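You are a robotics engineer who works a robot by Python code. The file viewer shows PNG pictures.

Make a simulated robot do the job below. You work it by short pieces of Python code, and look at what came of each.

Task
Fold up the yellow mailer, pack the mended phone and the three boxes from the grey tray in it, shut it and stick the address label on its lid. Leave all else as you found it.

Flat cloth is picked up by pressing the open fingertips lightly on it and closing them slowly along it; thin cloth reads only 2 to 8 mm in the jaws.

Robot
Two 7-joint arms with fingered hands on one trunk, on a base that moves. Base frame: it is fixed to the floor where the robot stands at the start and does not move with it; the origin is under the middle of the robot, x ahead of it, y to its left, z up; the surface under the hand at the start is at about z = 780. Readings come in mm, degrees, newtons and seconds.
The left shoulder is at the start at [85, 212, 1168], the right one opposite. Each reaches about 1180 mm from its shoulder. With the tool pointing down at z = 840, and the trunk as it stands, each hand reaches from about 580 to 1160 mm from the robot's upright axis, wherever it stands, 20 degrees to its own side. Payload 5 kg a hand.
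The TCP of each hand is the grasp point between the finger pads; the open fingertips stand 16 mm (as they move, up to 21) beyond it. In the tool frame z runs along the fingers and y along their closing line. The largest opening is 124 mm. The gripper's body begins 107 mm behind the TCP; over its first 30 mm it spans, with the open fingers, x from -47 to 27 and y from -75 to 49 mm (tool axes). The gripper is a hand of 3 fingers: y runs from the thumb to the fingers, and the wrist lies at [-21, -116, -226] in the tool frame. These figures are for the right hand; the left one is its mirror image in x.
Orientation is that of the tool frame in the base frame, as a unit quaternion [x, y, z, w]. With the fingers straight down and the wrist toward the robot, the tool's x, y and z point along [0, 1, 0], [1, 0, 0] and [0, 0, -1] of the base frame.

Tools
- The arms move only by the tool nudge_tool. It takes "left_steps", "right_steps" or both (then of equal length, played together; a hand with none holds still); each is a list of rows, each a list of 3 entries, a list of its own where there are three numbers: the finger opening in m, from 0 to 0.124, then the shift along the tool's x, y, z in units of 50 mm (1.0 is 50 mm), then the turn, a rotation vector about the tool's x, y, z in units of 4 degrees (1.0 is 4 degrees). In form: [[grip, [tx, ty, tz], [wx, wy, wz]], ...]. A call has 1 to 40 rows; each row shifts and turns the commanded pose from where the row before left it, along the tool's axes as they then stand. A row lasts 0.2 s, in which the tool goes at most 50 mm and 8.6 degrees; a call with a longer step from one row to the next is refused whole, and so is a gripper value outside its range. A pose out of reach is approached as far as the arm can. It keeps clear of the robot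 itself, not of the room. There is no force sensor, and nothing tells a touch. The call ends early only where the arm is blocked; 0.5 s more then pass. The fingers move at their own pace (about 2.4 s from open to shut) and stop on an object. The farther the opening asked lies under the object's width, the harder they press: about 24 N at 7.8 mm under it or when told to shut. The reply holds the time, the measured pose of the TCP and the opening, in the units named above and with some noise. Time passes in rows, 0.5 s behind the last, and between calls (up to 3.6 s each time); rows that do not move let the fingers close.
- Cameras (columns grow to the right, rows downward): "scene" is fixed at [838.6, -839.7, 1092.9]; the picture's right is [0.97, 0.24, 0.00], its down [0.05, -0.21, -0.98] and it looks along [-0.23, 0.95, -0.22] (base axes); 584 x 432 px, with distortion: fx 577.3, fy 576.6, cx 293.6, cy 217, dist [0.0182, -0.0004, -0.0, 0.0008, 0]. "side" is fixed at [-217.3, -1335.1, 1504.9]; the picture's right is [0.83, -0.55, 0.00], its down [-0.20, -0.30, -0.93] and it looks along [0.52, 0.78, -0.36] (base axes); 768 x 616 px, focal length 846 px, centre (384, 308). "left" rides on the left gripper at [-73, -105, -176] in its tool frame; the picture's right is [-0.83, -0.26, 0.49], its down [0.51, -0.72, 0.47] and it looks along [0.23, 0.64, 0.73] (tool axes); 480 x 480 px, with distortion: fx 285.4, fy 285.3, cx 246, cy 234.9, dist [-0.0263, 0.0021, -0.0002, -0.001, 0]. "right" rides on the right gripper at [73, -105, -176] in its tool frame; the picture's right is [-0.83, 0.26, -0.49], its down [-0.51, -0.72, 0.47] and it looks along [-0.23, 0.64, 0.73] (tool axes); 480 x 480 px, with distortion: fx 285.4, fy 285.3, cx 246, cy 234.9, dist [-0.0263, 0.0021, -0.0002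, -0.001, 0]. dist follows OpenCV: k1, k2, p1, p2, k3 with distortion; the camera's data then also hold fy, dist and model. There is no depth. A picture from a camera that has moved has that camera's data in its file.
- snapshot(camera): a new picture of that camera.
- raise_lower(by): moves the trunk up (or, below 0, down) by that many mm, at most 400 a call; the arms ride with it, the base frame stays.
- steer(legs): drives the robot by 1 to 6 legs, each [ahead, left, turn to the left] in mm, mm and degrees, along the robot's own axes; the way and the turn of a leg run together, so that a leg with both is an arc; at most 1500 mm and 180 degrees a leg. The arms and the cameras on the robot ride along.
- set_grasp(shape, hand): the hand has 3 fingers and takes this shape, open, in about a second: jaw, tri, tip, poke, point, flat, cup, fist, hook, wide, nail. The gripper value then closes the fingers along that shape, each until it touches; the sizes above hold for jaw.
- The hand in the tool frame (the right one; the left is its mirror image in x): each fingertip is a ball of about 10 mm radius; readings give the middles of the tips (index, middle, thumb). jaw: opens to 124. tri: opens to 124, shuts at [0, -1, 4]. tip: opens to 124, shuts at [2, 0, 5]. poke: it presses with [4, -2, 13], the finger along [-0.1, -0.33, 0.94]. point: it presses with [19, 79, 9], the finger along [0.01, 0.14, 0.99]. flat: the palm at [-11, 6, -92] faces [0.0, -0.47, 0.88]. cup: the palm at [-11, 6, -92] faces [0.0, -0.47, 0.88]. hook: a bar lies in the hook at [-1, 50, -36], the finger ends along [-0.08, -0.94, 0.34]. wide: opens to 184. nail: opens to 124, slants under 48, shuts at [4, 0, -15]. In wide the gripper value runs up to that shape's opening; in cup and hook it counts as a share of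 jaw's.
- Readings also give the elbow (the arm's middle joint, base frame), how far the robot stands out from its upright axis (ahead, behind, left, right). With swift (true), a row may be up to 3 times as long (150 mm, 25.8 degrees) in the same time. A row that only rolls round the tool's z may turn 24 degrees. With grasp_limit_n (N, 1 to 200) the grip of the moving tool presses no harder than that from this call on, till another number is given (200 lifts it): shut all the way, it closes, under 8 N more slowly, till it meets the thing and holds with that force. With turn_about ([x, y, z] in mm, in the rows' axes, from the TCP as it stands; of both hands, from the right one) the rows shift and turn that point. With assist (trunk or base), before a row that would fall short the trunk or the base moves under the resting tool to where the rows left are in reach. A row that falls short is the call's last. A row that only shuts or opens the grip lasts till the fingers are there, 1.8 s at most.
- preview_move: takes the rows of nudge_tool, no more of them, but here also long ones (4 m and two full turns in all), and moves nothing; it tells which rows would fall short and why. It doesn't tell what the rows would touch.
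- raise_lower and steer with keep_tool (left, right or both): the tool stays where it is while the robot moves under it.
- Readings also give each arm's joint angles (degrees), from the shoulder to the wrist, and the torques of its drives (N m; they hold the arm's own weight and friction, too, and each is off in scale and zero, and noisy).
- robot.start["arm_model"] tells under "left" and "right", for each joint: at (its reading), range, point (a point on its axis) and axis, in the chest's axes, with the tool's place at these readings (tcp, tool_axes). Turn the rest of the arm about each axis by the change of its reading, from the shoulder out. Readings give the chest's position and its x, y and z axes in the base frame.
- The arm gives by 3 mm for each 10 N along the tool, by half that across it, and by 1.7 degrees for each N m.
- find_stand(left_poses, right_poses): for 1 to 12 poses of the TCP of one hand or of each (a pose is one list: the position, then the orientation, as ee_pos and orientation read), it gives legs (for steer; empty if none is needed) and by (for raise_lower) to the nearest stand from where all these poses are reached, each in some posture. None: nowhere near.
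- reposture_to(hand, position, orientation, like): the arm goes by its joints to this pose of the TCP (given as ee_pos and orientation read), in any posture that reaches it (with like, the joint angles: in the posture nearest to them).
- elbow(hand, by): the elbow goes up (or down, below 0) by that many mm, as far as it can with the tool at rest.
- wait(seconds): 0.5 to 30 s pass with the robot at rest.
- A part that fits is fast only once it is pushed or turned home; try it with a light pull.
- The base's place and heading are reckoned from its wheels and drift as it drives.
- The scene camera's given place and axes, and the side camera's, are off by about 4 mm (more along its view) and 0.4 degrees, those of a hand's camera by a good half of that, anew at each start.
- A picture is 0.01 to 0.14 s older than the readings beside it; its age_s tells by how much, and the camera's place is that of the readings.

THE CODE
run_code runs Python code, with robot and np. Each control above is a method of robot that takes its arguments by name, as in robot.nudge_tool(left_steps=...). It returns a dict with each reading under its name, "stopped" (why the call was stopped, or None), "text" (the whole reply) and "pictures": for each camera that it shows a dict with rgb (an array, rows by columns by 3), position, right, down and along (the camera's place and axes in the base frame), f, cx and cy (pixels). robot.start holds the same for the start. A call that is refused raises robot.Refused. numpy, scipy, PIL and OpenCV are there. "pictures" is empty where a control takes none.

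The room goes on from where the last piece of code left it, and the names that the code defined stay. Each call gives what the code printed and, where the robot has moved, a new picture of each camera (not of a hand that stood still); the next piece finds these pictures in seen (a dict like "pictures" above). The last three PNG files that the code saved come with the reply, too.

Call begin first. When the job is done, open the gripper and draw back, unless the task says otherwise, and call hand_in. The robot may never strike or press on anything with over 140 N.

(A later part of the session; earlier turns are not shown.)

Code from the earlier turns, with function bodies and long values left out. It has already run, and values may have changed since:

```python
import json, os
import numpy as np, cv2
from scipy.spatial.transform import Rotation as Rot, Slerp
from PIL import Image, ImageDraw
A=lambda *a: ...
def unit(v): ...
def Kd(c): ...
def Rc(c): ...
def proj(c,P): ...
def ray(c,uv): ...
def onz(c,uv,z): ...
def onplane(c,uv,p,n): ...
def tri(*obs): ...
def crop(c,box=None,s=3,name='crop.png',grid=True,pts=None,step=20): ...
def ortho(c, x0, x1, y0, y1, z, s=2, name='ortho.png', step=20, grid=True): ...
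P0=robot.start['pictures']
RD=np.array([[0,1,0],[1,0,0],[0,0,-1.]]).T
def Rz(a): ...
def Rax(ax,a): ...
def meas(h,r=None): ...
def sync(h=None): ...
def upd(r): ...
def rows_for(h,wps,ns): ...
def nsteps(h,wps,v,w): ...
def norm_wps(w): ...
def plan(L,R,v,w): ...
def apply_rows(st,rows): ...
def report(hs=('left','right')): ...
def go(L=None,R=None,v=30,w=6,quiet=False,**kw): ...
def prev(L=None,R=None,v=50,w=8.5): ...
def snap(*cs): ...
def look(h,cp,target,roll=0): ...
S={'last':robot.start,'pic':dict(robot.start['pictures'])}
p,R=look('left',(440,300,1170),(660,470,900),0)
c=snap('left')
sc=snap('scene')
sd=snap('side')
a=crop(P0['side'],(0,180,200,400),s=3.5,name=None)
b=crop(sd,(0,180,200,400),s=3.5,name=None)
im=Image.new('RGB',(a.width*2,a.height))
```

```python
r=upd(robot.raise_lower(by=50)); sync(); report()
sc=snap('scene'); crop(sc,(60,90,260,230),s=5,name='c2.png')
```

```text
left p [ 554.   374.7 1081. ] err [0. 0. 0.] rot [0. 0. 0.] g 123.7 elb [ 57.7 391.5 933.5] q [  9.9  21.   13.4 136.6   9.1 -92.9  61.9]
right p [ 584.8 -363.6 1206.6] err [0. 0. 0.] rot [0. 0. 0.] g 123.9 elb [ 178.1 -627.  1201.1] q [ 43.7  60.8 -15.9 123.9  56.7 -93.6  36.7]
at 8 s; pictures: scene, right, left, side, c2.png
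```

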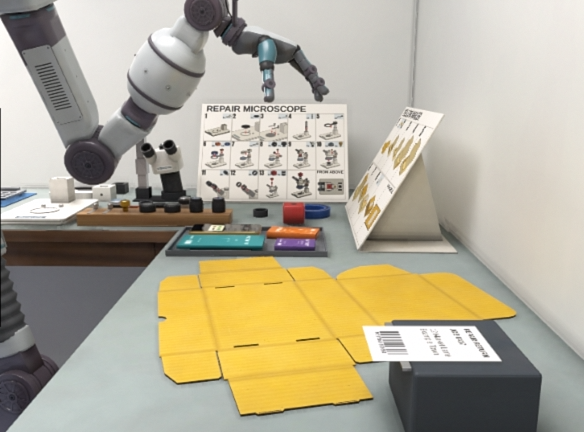

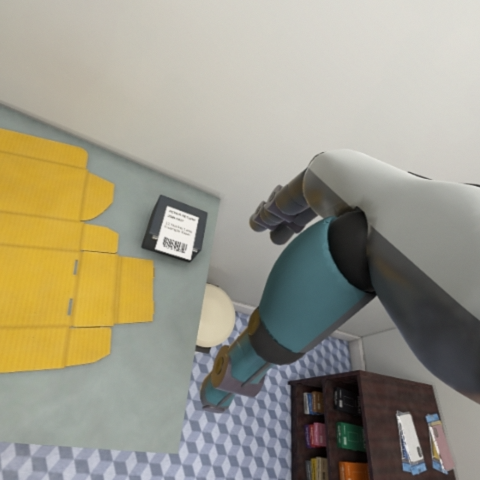

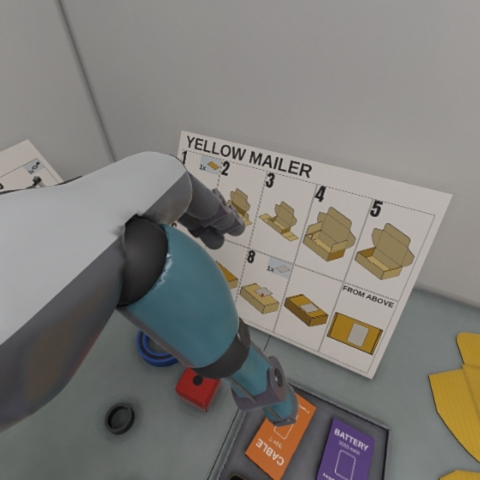

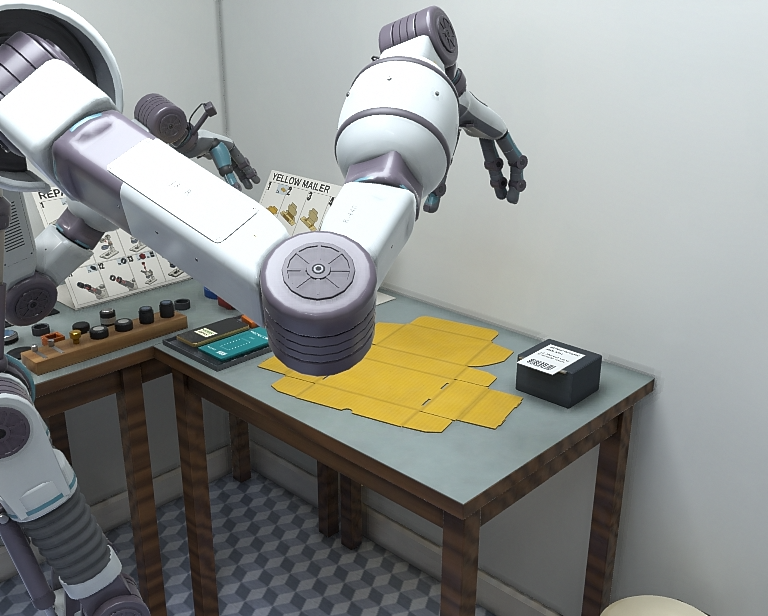

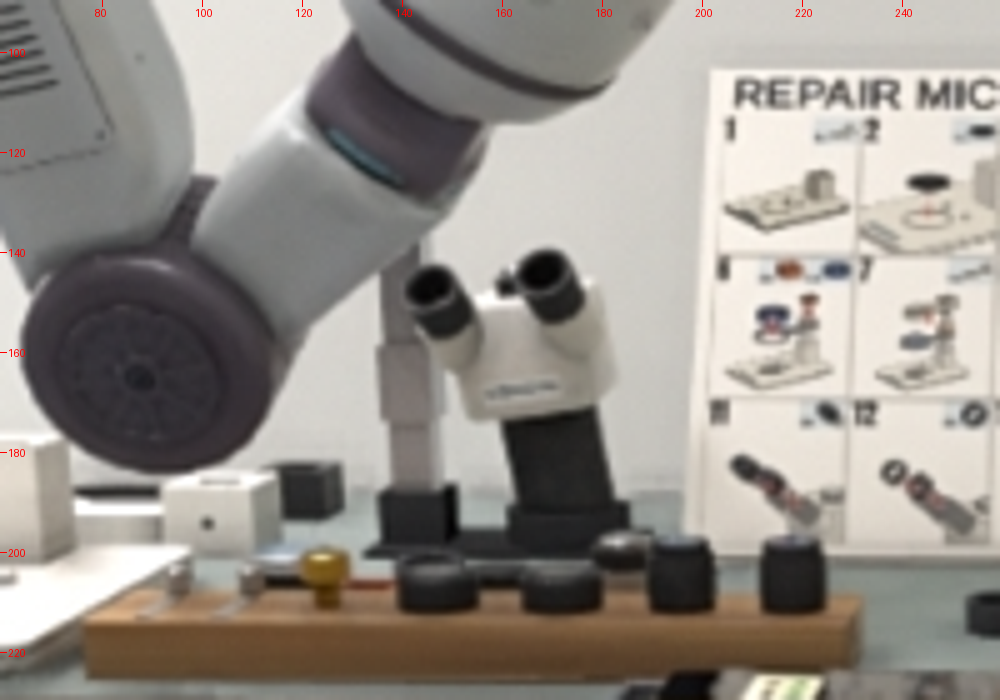

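```python
WR={'left':A(21,-116,-226),'right':A(-21,-116,-226)}
p,R,_=S['left']; w=p+R@WR['left']
R1=Rz(18)@Rax(np.cross([0,0,1],[0.8,0.6,0]),12)@R
w1=w+A(60,-10,0)
p1=w1-R1@WR['left']; print(w,p1,p1+R1@A(0,71,5))
go(L=(p1,R1),v=15,w=4)
c=snap('left'); S['sheet2']=c
crop(c,(220,20,480,300),s=4,name='c1.png',grid=False)
```

```text
[ 367.3  355.5 1253.5] [ 576.3  389.2 1051.3] [ 601.2  454.5 1037.5]
left p [ 576.5  388.5 1049.6] err [ 0.2 -0.7 -1.7] rot [0.5 0.1 0.1] g 123.7 elb [116.2 351.8 932.7] q [  17.5   16.2   10.5  129.5   -2.  -106.3   72.3]
at 10 s; pictures: scene, left, side, c1.png
```

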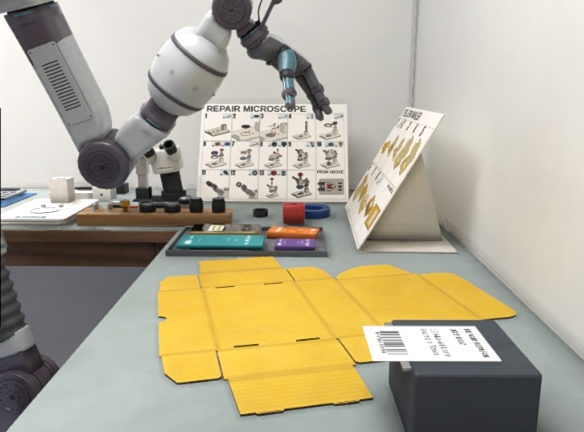

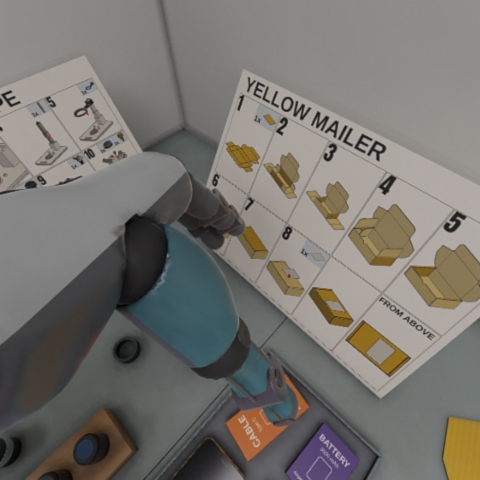

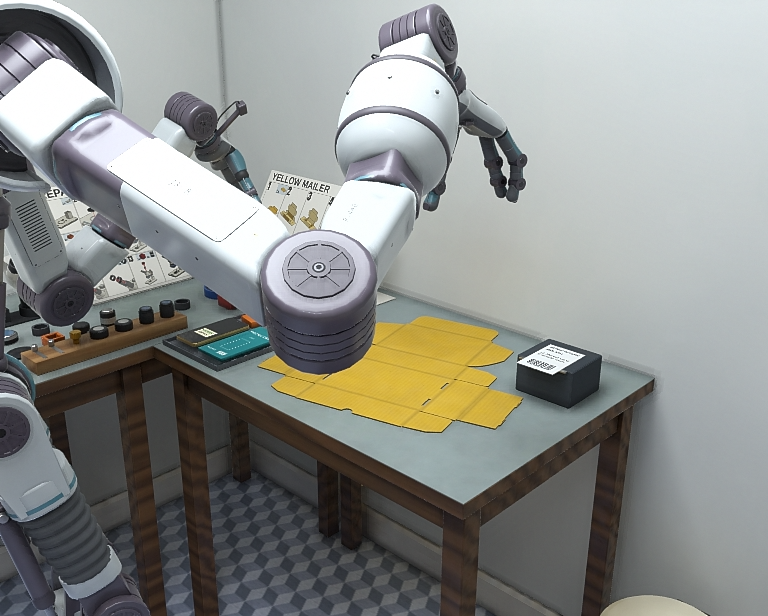

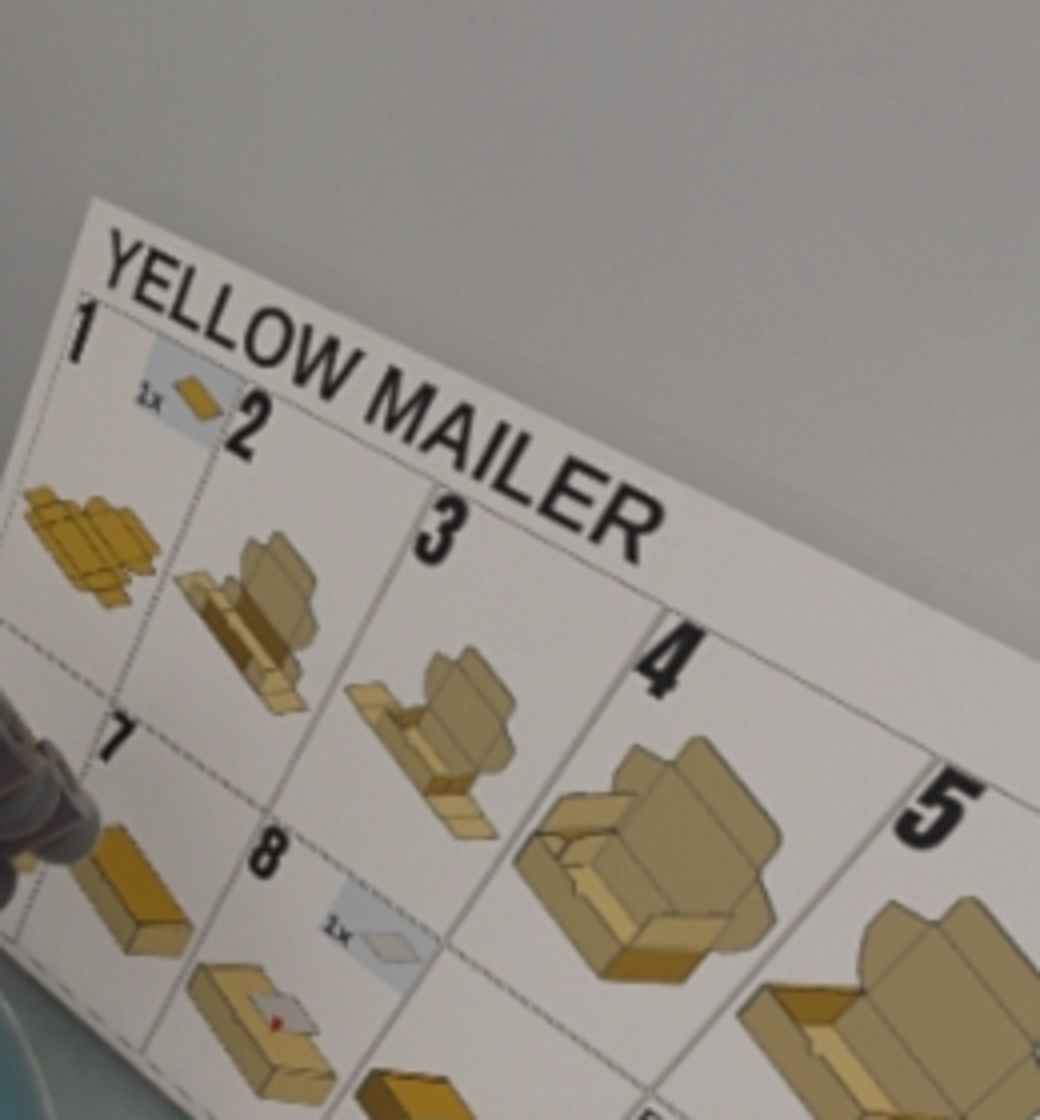

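```python
go(L=(None,None,0.0)); upd(robot.wait(seconds=1))
c=snap('left'); S['sheet3']=c
def rect(c,quad,W=1400,H=950,name='c1.png'):
    M=cv2.getPerspectiveTransform(np.float32(quad),np.float32([[0,0],[W,0],[W,H],[0,H]]))
    im=cv2.warpPerspective(c['rgb'],M,(W,H),flags=cv2.INTER_CUBIC); Image.fromarray(np.clip(im*1.3,0,255).astype(np.uint8)).save(name)
rect(c,[(243,69),(540,218),(381,398),(197,233)])
```

```text
left p [ 576.3  388.2 1049.9] err [ 0.  -1.  -1.4] rot [0.2 0.2 0. ] g 0.0 elb [118.  352.3 930.4] q [  17.5   16.2   10.5  129.5   -1.8 -106.4   72.2]
at 16 s; pictures: scene, left, side, c1.png
```

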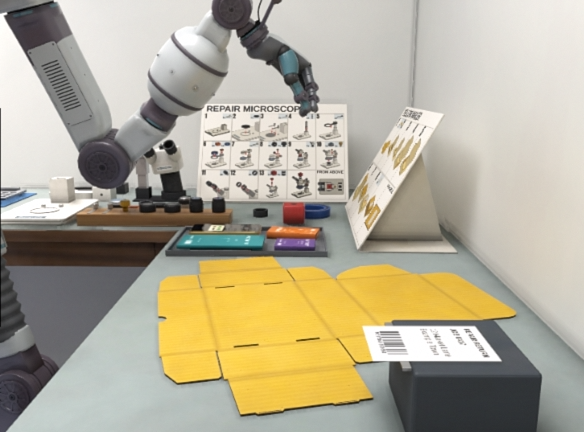

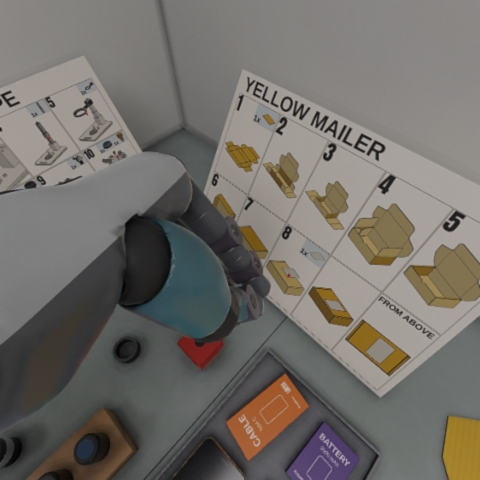

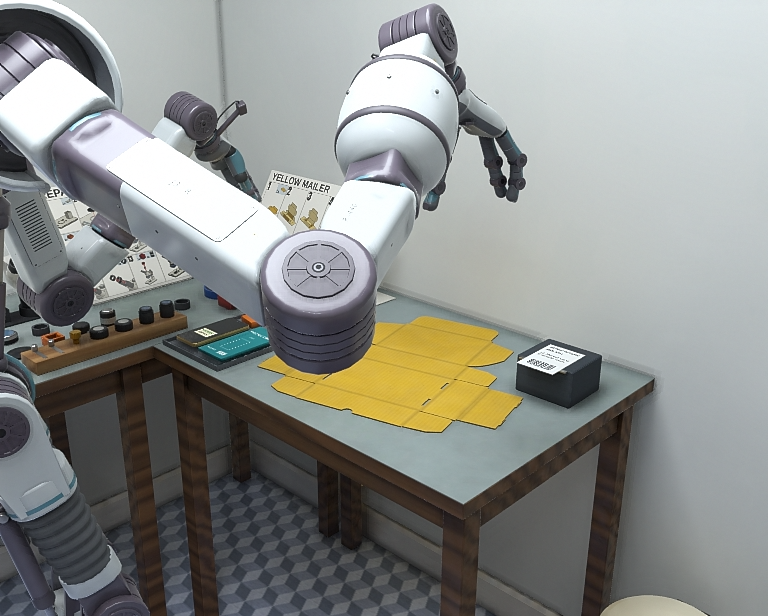

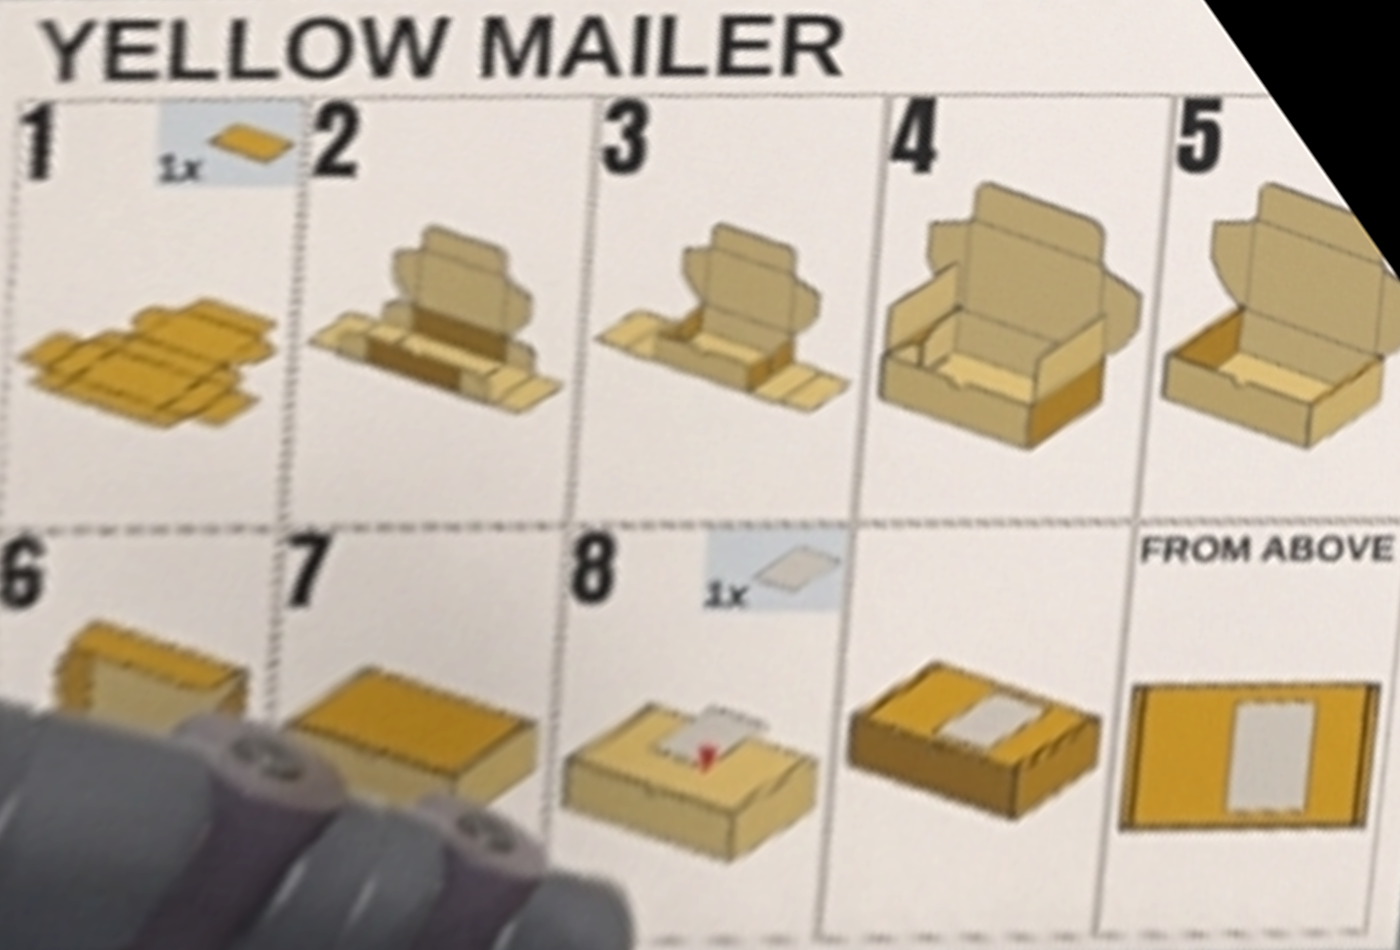

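```python
lib3=r'''
from scipy.optimize import least_squares
AM=robot.start['arm_model']
def chest(r=None):
    r=r or S['last']; return A(r['chest position']), np.array(r['chest axes'],float).T
def fk(h,q,ch=None):
    m=AM[h]; cp,cR=ch or chest()
    R=np.eye(3); t=np.zeros(3); pts=[]; axs=[]
    for i in range(7):
        a=unit(m['axis'][i]); p=A(m['point'][i]); pts.append(R@p+t); axs.append(R@a)
        Ri=Rot.from_rotvec(a*np.radians(q[i]-m['at'][i])).as_matrix()
        t=t+R@(p-Ri@p); R=R@Ri
    U,_,Vt=np.linalg.svd(np.array(m['tool_axes'],float).T)
    return cp+cR@(R@A(m['tcp'])+t), cR@R@(U@Vt), cp+np.array(pts)@cR.T, np.array(axs)@cR.T
def jac(h,q,ch=None):
    p,R,pts,axs=fk(h,q,ch)
    return np.vstack([np.cross(axs,p-pts).T,axs.T])
def ik(h,p,R,q0=None,ch=None,it=60,marg=2,q1fix=None):
    rg=np.array(AM[h]['range']); lo,hi=rg[:,0]+marg,rg[:,1]-marg
    q=np.clip(A(S['last'][h+'_joint angles']) if q0 is None else A(q0),lo,hi)
    for _ in range(it):
        pp,RR,pts,axs=fk(h,q,ch)
        e=np.r_[p-pp,200*Rot.from_matrix(R@RR.T).as_rotvec()]
        if np.linalg.norm(e)<0.3: break
        J=np.vstack([np.cross(axs,pp-pts).T,200*axs.T])
        free=np.ones(7,bool)
        for k in range(3):
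            Jf=J*free; dq=np.degrees(Jf.T@np.linalg.solve(Jf@Jf.T+100*np.eye(6),e))
            dq*=min(1,15/max(1e-9,abs(dq).max()))
            bad=((q<=lo+1e-6)&(dq<0))|((q>=hi-1e-6)&(dq>0))
            if not bad.any(): break
            free&=~bad
        q=np.clip(q+dq,lo,hi)
    return q,np.linalg.norm(e),pts[3]
def ikall(h,p,R,ch=None,n=14,seed=0,show=True):
    rs=np.random.RandomState(seed); out=[]
    for i in range(n):
        q0=A(rs.uniform(0,100),rs.uniform(0,110),rs.uniform(-70,50),rs.uniform(60,130),rs.uniform(-90,110),rs.uniform(-100,0),rs.uniform(-100,100))
        q,e,el=ik(h,A(p),R,q0,ch)
        if e<1: out.append((q,el))
    out.sort(key=lambda x:x[1][2])
    if show:
        for q,el in ([out[0],out[len(out)//2],out[-1]] if out else []): print('  q',q.round(0),'elb',el.round(0))
        if not out: print('  none')
    return out
'''
open('lib3.py','w').write(lib3); exec(lib3)
for h in ('left','right'):
    p,R,pts,axs=fk(h,S['last'][h+'_joint angles']); print(h,p,meas(h)[0],pts[3],S['last'][h+'_elbow'],pts[1],pts[5])
ikall('left',(600,100,1050),Rz(0)@RD);
print(robot.start['chest position'],robot.start['chest axes'],chest())
```

```text
left [ 575.1  388.7 1050.6] [ 576.3  388.1 1049.9] [120.3 351.4 932.2] [118.0, 352.3, 930.4] [   5.5  211.7 1376.6] [ 426.6  344.4 1252.4]
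right [ 584.7 -361.7 1207.3] [ 585.2 -362.2 1207.6] [ 178.3 -623.6 1201.7] [181.0, -624.8, 1203.2] [   5.5 -211.7 1376.6] [ 469.5 -383.  1433.1]
  q [  27.   -5.   -9.  124.   -8. -107.    5.] elb [198. 162. 940.]
  q [  34.   18.  -25.  124.   12. -106.   32.] elb [241. 344. 980.]
  q [-56. 145.  44. 124.  47. -56. 106.] elb [ 381.  466. 1534.]
[67.3, 0.7, 1178.8] [[0.8484, 0.0, -0.5293], [0.0, 1.0, 0.0], [0.5293, 0.0, 0.8484]] (array([ -14.3,    0. , 1379.2]), array([[ 1. ,  0. ,  0.1],
       [ 0. ,  1. ,  0. ],
       [-0.1,  0. ,  1. ]]))
at 16 s; pictures: none, as the robot has not moved
```

```python
RL=Rz(20)@RD
for pp in [(580,200,1090),(560,60,1060)]:
    print(ik('left',A(pp),RL)[::2])
go(L=[((590,220,1100),RL,0.0),((560,80,1080),RL,0.0)],v=25,w=5)
c=snap('left')
```

```text
(array([  41.7,   36.5,  -31.2,  128.8,   22.1, -113. ,   59.4]), array([ 253.9,  481.2, 1067. ]))
(array([  24.8,  -10.1,  -18.4,  126.5,  -28.7, -112.8,   20.4]), array([178.2, 116.6, 939.2]))
left p [ 558.8   79.6 1078.9] err [-1.2 -0.4 -1.1] rot [ 0.5  0.2 -0. ] g 0.0 elb [ 339.9  455.9 1136.5] q [  58.8   34.3  -58.   127.9   27.7 -115.3   82.2]
at 21 s; pictures: scene, left, side
```

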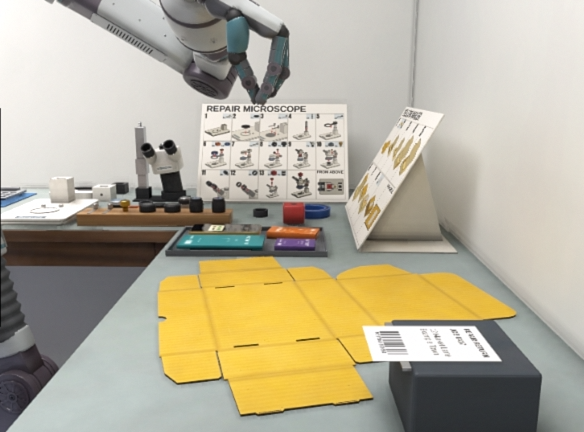

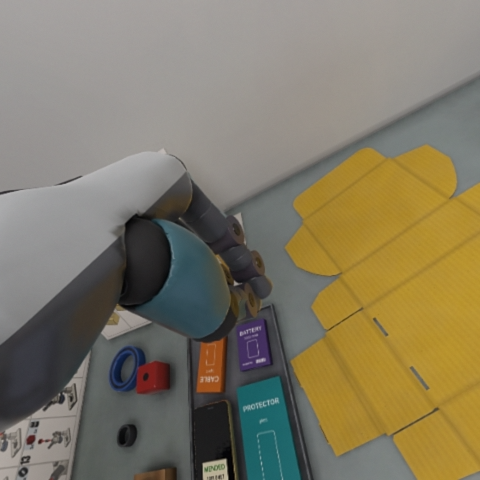

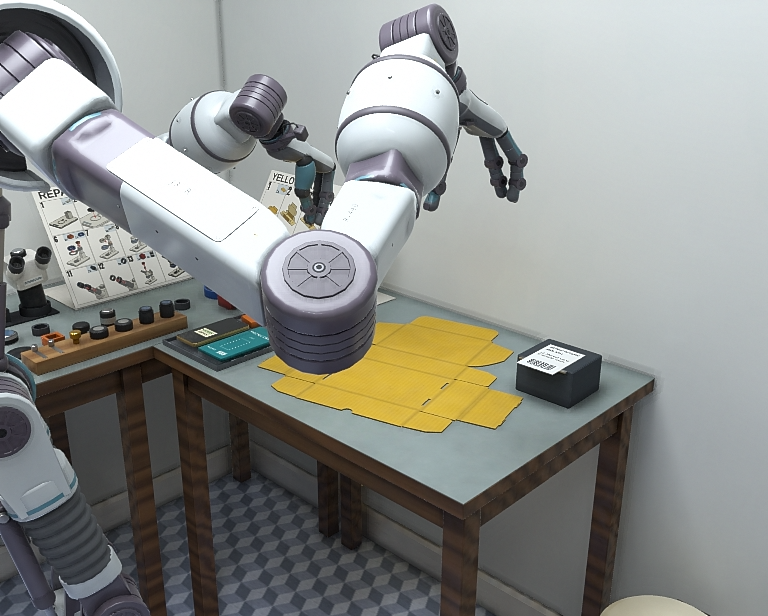

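```python
import json
def loadpic(n):
    d=json.load(open(f'pics/{n}.json')); d={k:(np.array(v) if isinstance(v,list) else v) for k,v in d.items()}; d['rgb']=np.array(Image.open(f'pics/{n}.png').convert('RGB')); return d
print(json.load(open('pics/000_right.json')))
fs=sorted(f for f in os.listdir('pics') if f.endswith('right.png')); print(fs)
c0=P0['right']; c1=loadpic(fs[-1][:-4]); print(c1['position'])
print('shelf corner',tri((c0,(403,364)),(c1,(355,372))))
RR=Rz(13.6)@RD
print(ik('right',A(785,-620,1040),RR)[::2])
```

```text
{'position': [481.6, -289.4, 1182.8], 'right': [0.2617, -0.8307, 0.4913], 'down': [-0.7213, -0.5066, -0.4724], 'along': [0.6413, -0.2307, -0.7318], 'f': 285.4, 'cx': 246.0, 'cy': 234.9, 'fy': 285.3, 'dist': [-0.0263, 0.0021, -0.0002, -0.001, 0], 'model': 'radial', 'age_s': 0.04}
['000_right.png', '001_right.png', '003_right.png', '005_right.png', '007_right.png', '013_right.png', '016_right.png', '020_right.png', '023_right.png']
[ 480.8 -289.3 1382.8]
shelf corner (array([  894.2, -1132.5,   570.6]), [1.9, 1.9])
(array([ 53.1,  51.2, -21.2,  63.7,  65.8, -68.9, -23. ]), array([ 251.5, -576.6, 1185.6]))
at 21 s; pictures: none, as the robot has not moved
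```

```python
go(R=((770,-590,1000),RR),v=35)
r=upd(robot.set_grasp(shape='nail',hand='right')); print(r['right_fingertips'],r['right_grip_width'])
ims=[]
for g in (0.124,0.048,0.02,0.0):
    go(R=(None,None,g),quiet=True); r=upd(robot.wait(seconds=0.6)); print(g,r['right_fingertips'],r['right_grip_width'])
    c=snap('scene'); S['nail',g]=(c,meas('right')); ims.append(crop(c,(100,100,480,400),s=2,name=None))
def tile(ims,nc=2,name='c1.png'):
    w=max(i.width for i in ims); h=max(i.height for i in ims); nr=(len(ims)+nc-1)//nc
    im=Image.new('RGB',(w*nc,h*nr))
    for k,i in enumerate(ims): im.paste(i,(k%nc*w,k//nc*h))
    im.save(name)
tile(ims)
```

```text
right p [ 767.1 -588.8 1001.9] err [-2.9  1.2  1.9] rot [ 0.2  0.  -0. ] g 124.0 elb [ 228.1 -576.6 1157.2] q [ 46.6  51.2 -20.1  69.6  64.8 -66.1 -19. ]
[[1.7, 70.6, 3.5], [-12.7, -4.0, -55.2], [0.3, -72.0, 2.2]] 115.9
0.124 [[0.8, 70.9, 3.4], [-12.8, -4.3, -56.1], [0.0, -72.4, 2.0]] 115.9
0.048 [[3.0, 33.9, -14.6], [-12.6, -3.9, -55.9], [2.7, -34.9, -16.1]] 48.4
0.02 [[5.6, 19.8, -14.0], [-12.0, -3.8, -57.1], [2.7, -20.9, -16.0]] 18.7
0.0 [[8.3, 5.6, -14.6], [-12.9, -3.9, -66.7], [1.9, -7.4, -16.7]] 0.1
at 36 s; pictures: scene, right, side, c1.png
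```

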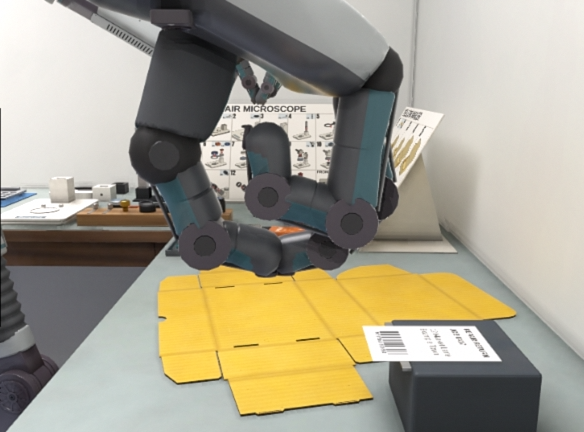

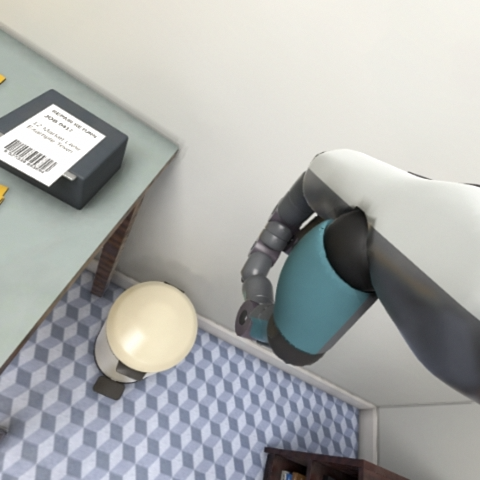

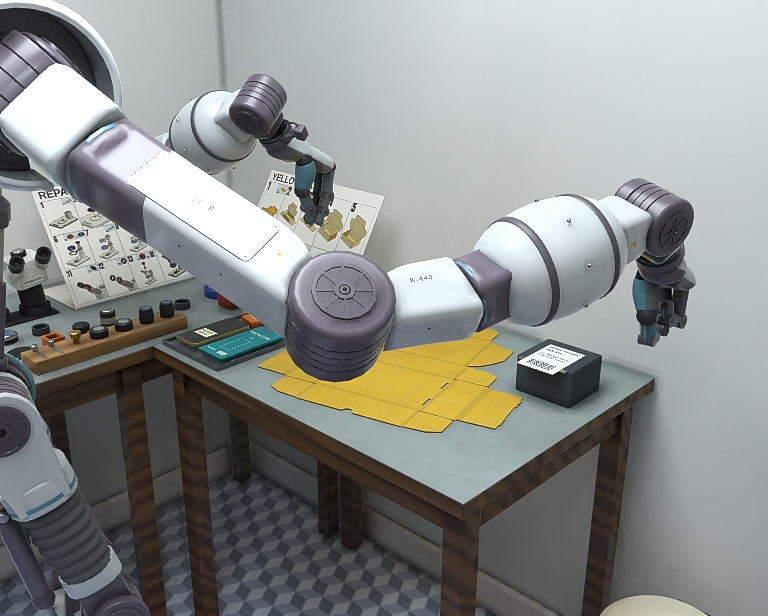

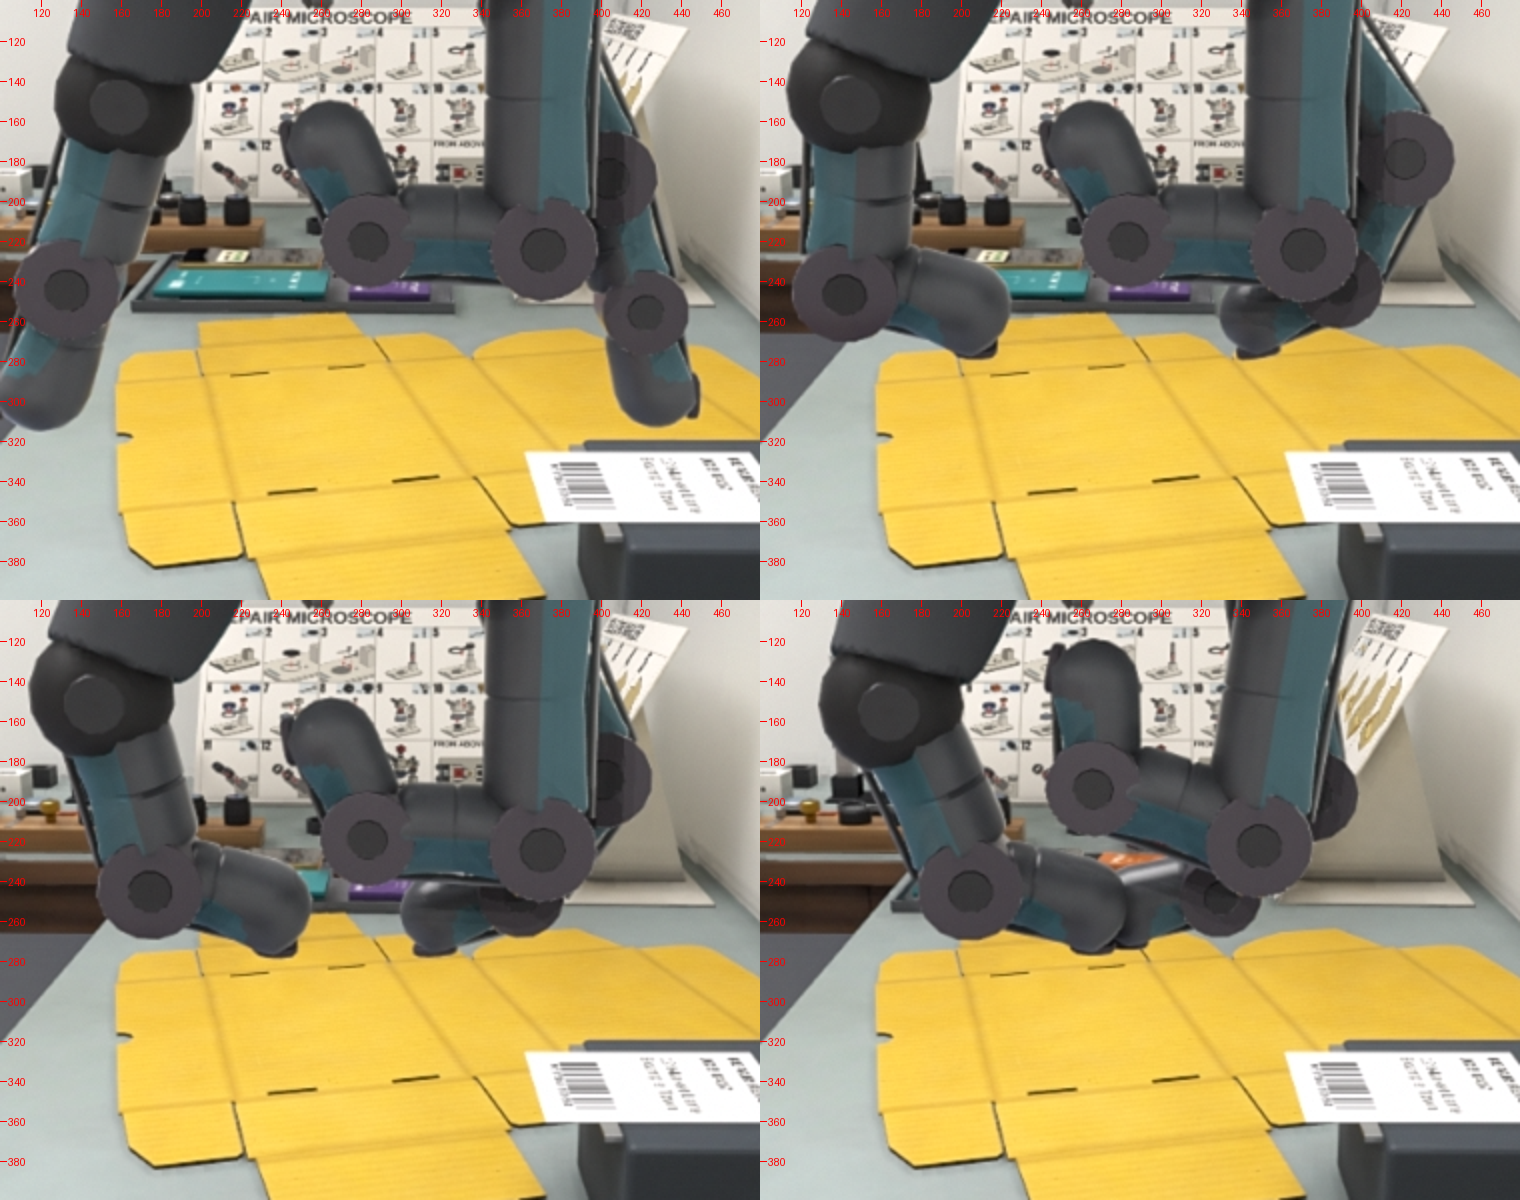

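```python
def toolview(c,pose,xp=0,y0=-130,y1=150,z0=-130,z1=30,s=3,axis=0):
    p,R=pose; W=int((y1-y0)*s); H=int((z1-z0)*s)
    Y,Z=np.meshgrid(y0+(np.arange(W)+.5)/s,z0+(np.arange(H)+.5)/s)
    T=np.c_[np.full(Y.size,xp),Y.ravel(),Z.ravel()] if axis==0 else np.c_[Y.ravel(),np.full(Y.size,xp),Z.ravel()]
    uv=proj(c,p+T@R.T).reshape(H,W,2).astype(np.float32)
    im=Image.fromarray(cv2.remap(c['rgb'],uv[...,0],uv[...,1],cv2.INTER_CUBIC)); d=ImageDraw.Draw(im,'RGBA')
    st=20 if s<8 else 5
    for y in range(y0//st*st+st,y1,st): d.line([((y-y0)*s,0),((y-y0)*s,H)],fill=(255,0,0,70)); d.text(((y-y0)*s,0),str(y),fill=(255,0,0))
    for z in range(z0//st*st+st,z1,st): d.line([(0,(z-z0)*s),(W,(z-z0)*s)],fill=(255,0,0,70)); d.text((0,(z-z0)*s),str(z),fill=(255,0,0))
    return im
go(R=((770,-560,1070),RR,0.04),v=35)
upd(robot.wait(seconds=0.6))
c=snap('scene'); print(S['last']['right_fingertips']); toolview(c,meas('right'),3,-70,70,-50,10,s=10).save('c2.png')
ims=[]
for sh,g in (('jaw',0.124),('jaw',0.06),('jaw',0.0),('wide',0.184),('point',None),('poke',None),('flat',None),('hook',None)):
    r=upd(robot.set_grasp(shape=sh,hand='right'))
    if g is not None and sh!='wide': go(R=(None,None,g),quiet=True)
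    r=upd(robot.wait(seconds=0.8)); print(sh,g,r['right_fingertips'],r['right_grip_width'])
    c=snap('scene'); S[sh,g]=(c,meas('right')); ims.append(toolview(c,meas('right'),s=2.6,z0=-110))
tile(ims)
```

```text
right p [ 770.6 -559.4 1071.2] err [0.6 0.6 1.2] rot [ 0.2  0.  -0. ] g 40.8 elb [ 237.3 -582.5 1177.9] q [ 50.1  52.2 -20.4  75.7  63.4 -72.  -12.9]
[[4.2, 30.2, -15.0], [-12.6, -3.5, -56.4], [3.0, -31.7, -16.3]]
jaw 0.124 [[9.1, 71.6, 3.4], [-16.3, 71.5, 4.9], [1.3, -72.0, 1.9]] 116.3
jaw 0.06 [[8.1, 38.8, 5.1], [-15.7, 39.4, 3.1], [-0.5, -40.9, 3.9]] 59.2
jaw 0.0 [[4.7, 6.3, 5.0], [-15.0, 2.4, 2.9], [-2.0, -6.6, 1.6]] 0.0
wide 0.184 [[7.9, 100.4, -18.7], [-14.4, 102.3, -18.7], [-0.8, -102.8, -19.7]] 183.9
point None [[19.2, 78.2, 0.3], [-13.8, -8.0, -68.4], [22.9, 36.7, -32.5]] 118.9
poke None [[4.6, 1.1, 4.0], [-12.8, -4.2, -55.5], [7.6, -3.6, -50.3]] 0.2
flat None [[16.1, 118.3, -30.0], [-14.9, 129.8, -23.7], [49.9, 69.2, -58.3]] 0.2
hook None [[12.5, 41.7, -20.2], [-14.7, 45.8, -11.8], [62.5, 59.1, -51.2]] 40.0
at 65 s; pictures: scene, right, side, c2.png, c1.png
```

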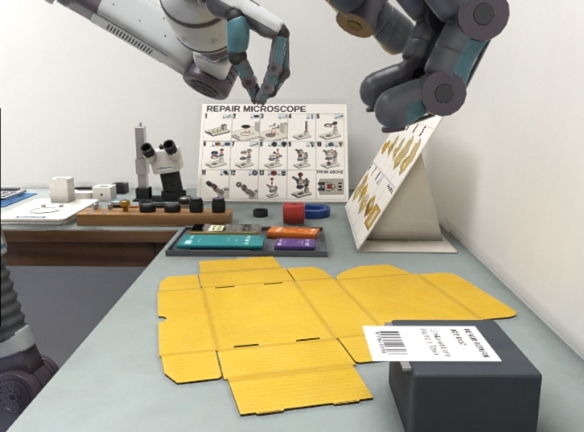

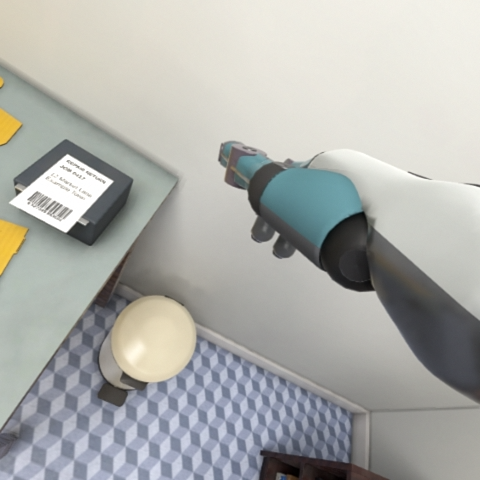

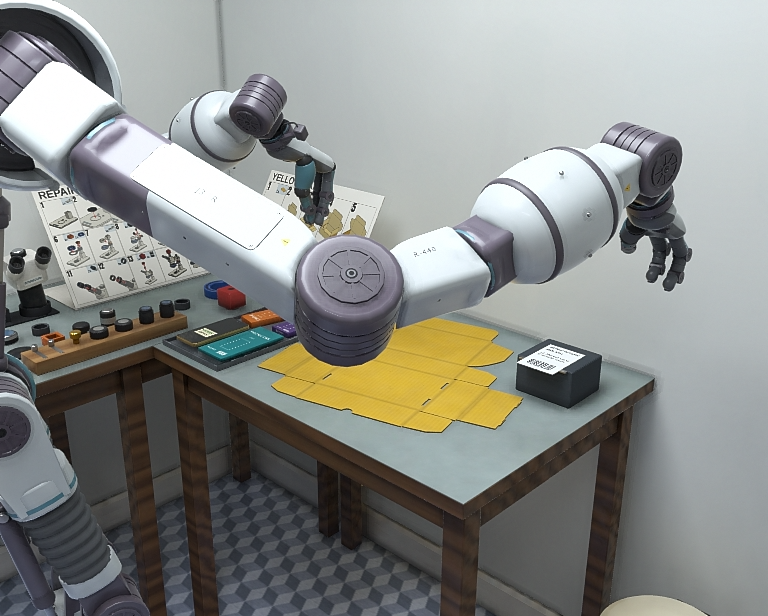

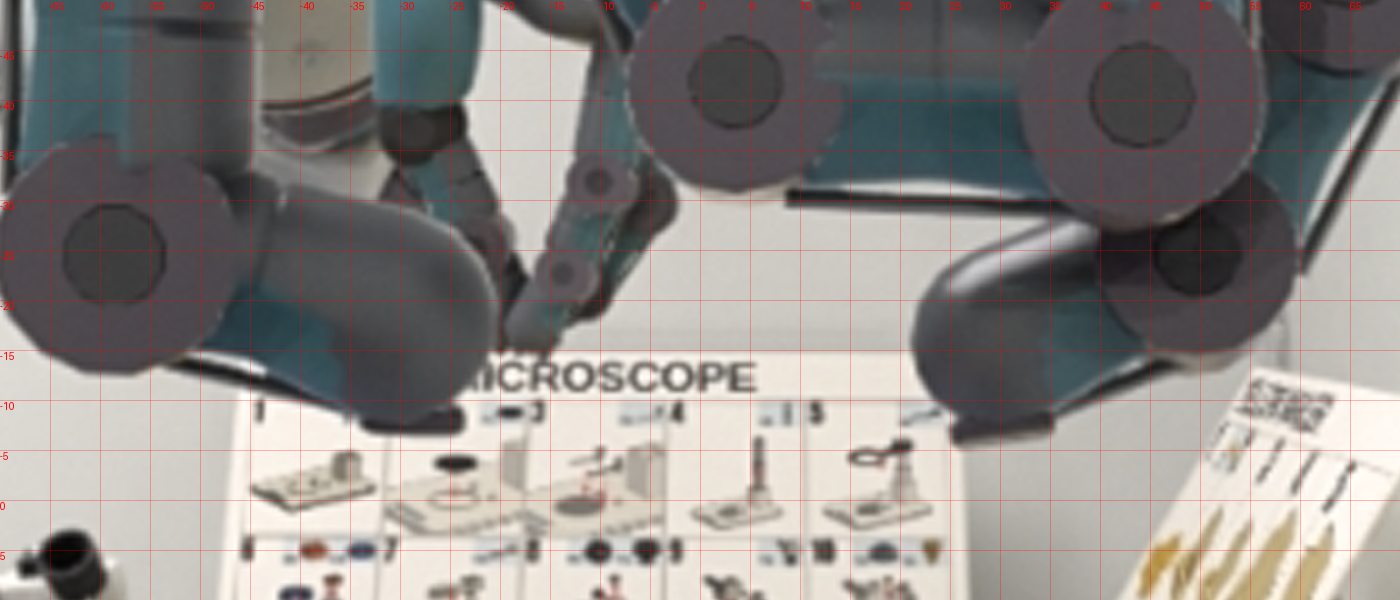

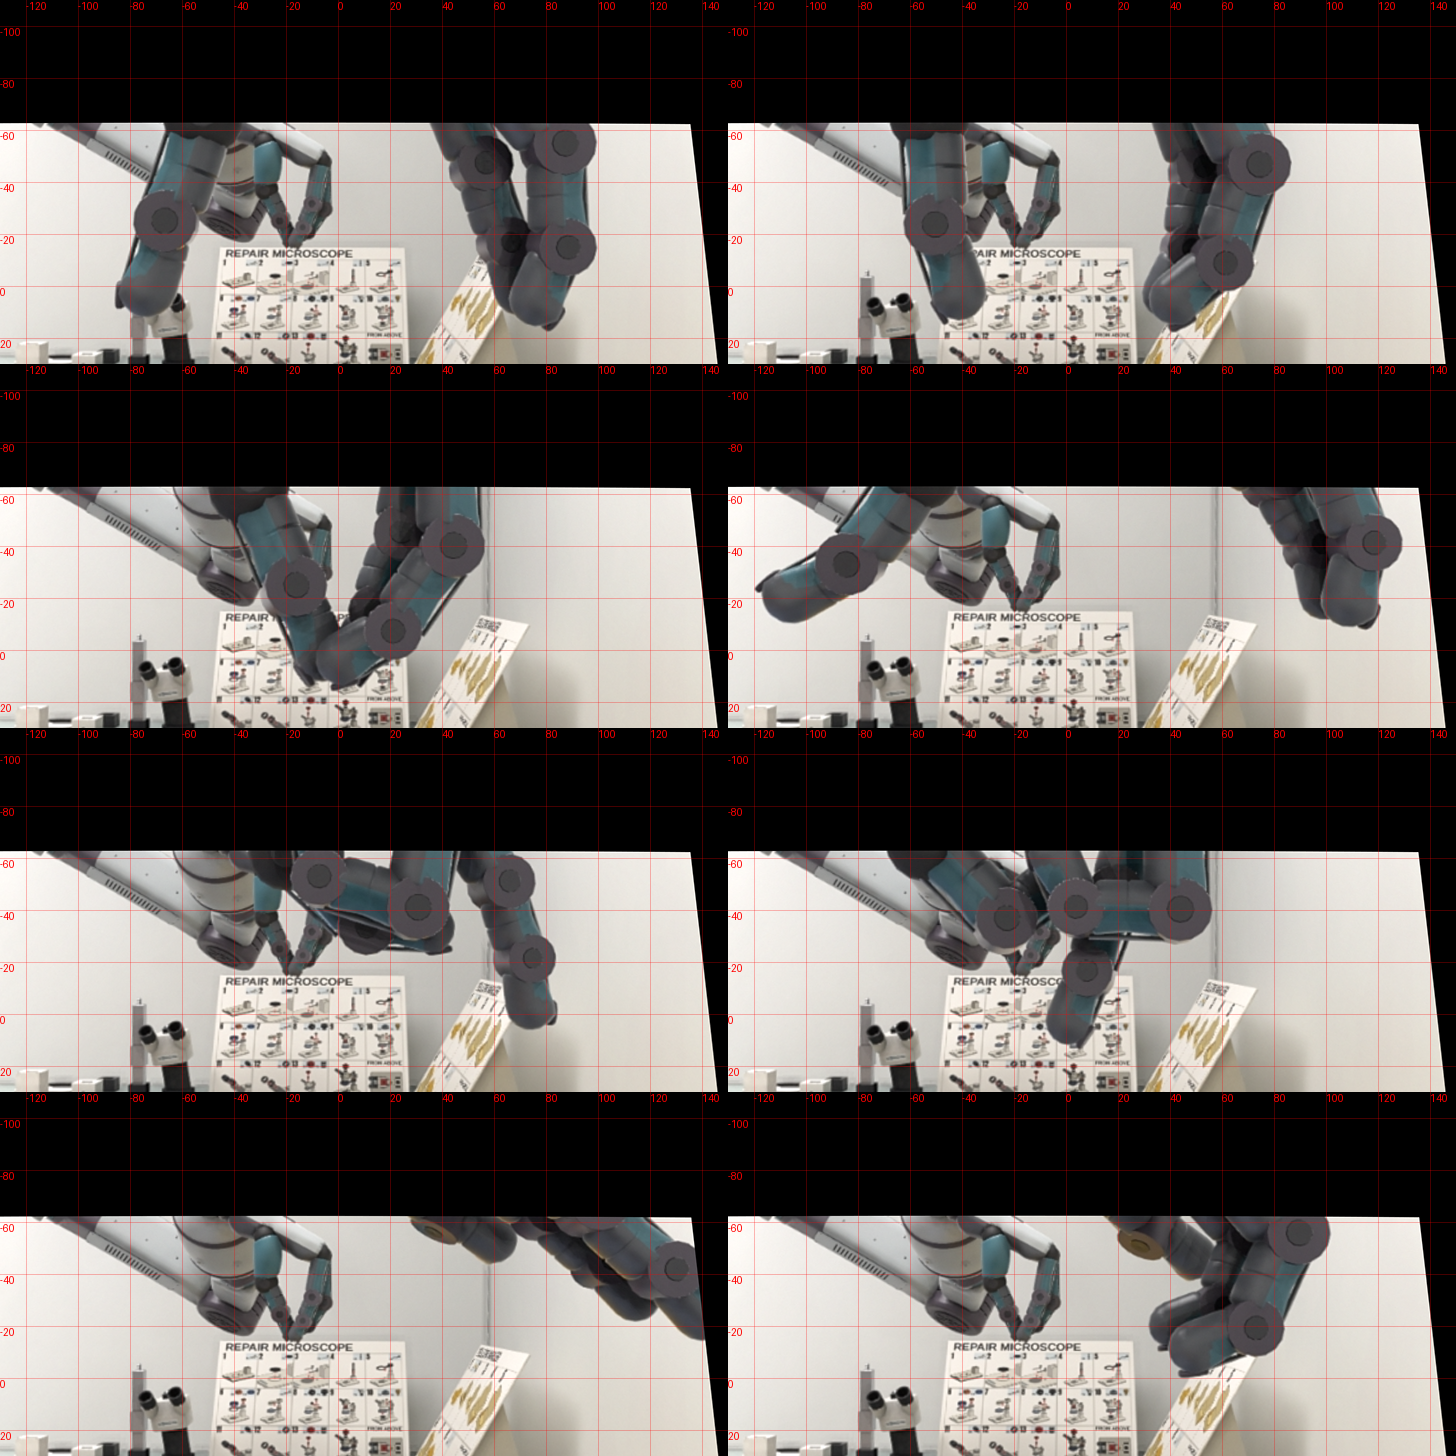

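```python
import time
r=upd(robot.set_grasp(shape='jaw',hand='right')); S['right'][2]=0.124
def chp(x,z,a): return A(x,0,z), Rax([0,1,0],a)
CH={'low':chp(67.3,1178.8,32),'mid':chp(25.5,1332.2,17.8),'hi':chest()}
t0=time.time()
for nm in ('mid','hi'):
  for pos in [(600,0,790),(730,150,790),(730,-150,790),(950,0,790)]:
    s=''
    for yaw in (-180,-150,-120,-90,-45,0,45,90):
        o=ikall('left',pos,Rz(yaw)@RD,CH[nm],n=4,show=False)
        s+=f' {yaw}:'+(f'{o[0][1][2]:.0f}-{o[-1][1][2]:.0f}' if o else 'X')
    print(nm,pos,s)
print(time.time()-t0)
```

```text
mid (600, 0, 790)  -180:X -150:X -120:1253-1253 -90:962-1062 -45:873-1069 0:862-997 45:867-1125 90:1133-1135
mid (730, 150, 790)  -180:X -150:X -120:1266-1266 -90:1048-1170 -45:921-1154 0:909-1068 45:883-1016 90:935-1253
mid (730, -150, 790)  -180:X -150:X -120:1188-1188 -90:1059-1153 -45:934-1082 0:916-1029 45:945-1212 90:1149-1194
mid (950, 0, 790)  -180:X -150:X -120:X -90:X -45:1082-1148 0:1027-1099 45:1092-1123 90:X
hi (600, 0, 790)  -180:X -150:X -120:1036-1350 -90:1010-1364 -45:916-1163 0:908-1058 45:920-1055 90:962-1189
hi (730, 150, 790)  -180:X -150:X -120:1269-1290 -90:1072-1317 -45:966-1305 0:953-1180 45:945-1089 90:1001-1265
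hi (730, -150, 790)  -180:X -150:X -120:1210-1215 -90:1076-1299 -45:988-1149 0:977-1093 45:1017-1182 90:X
hi (950, 0, 790)  -180:X -150:X -120:X -90:X -45:X 0:X 45:X 90:X
8.433449029922485
at 66 s; pictures: scene, right, side
```

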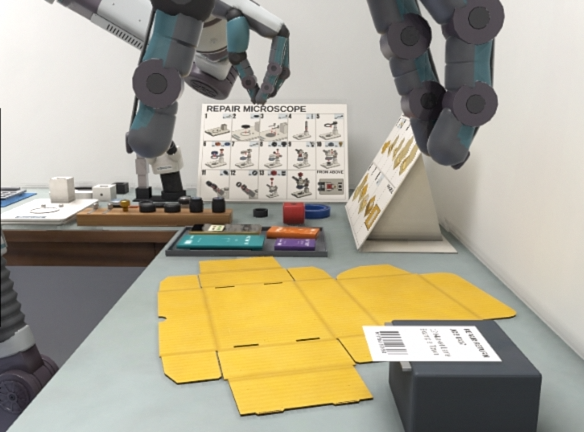

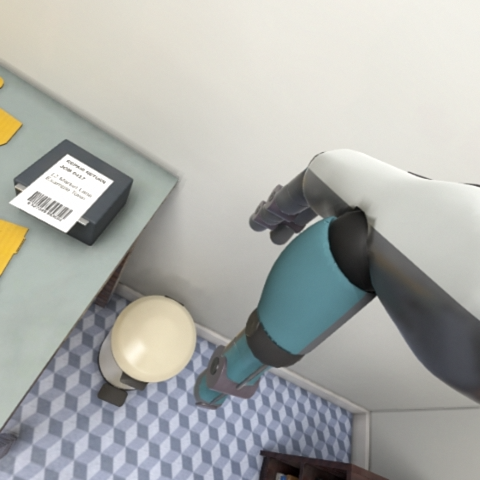

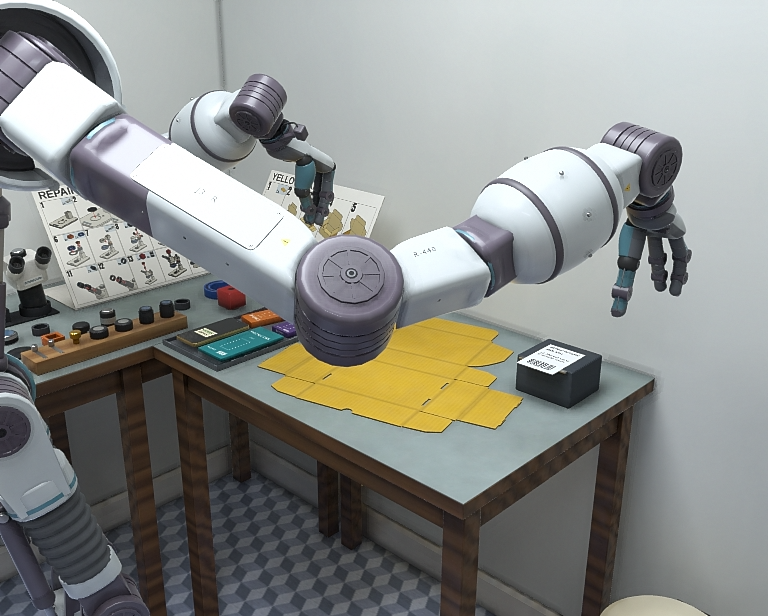

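```python
go(R=((620,-300,1100),RD,0.124),L=((620,150,1100),RD),v=35)
r=upd(robot.steer(legs=[[4,-397,0],[0,0,27]])); print(r['stopped'],r['robot x, y, heading'],r['stands out'])
r=upd(robot.raise_lower(by=-50)); sync(); report(); print(r['chest position'],r['trunk travel left (down, up)'])
```

```text
left p [ 619.9  149.3 1100.6] err [-0.1 -0.7  0.6] rot [ 0.2  0.1 -0. ] g 0.0 elb [ 299.2  539.1 1180.3] q [ 60.1  46.1 -52.3 123.   39.7 -92.6  58.5]
right p [ 620.9 -300.2 1102.1] err [ 0.9 -0.2  2.1] rot [ 0.2 -0.2 -0.1] g 121.5 elb [ 198.1 -576.2 1133.2] q [ 39.8  51.5 -24.  121.4  42.8 -89.5  38.7]
None [3.2, -389.7, 27.1] [717.0, 260.0, 630.0, 673.0]
left p [ 485.   31. 1049.] err [0. 0. 0.] rot [0. 0. 0.] g 0.0 elb [  49.6  188.3 1033.5] q [  55.3   37.4  -34.   128.5   31.8 -103.4   48.4]
right p [ 692.2 -367.  1052.9] err [0. 0. 0.] rot [0. 0. 0.] g 121.5 elb [ 456.1 -799.5 1062.4] q [ 44.5  50.6 -17.7 126.9  41.9 -93.3  38.2]
[25.6, -376.3, 1332.0] [-511.0, 52.0]
at 75 s; pictures: scene, right, left, side
```

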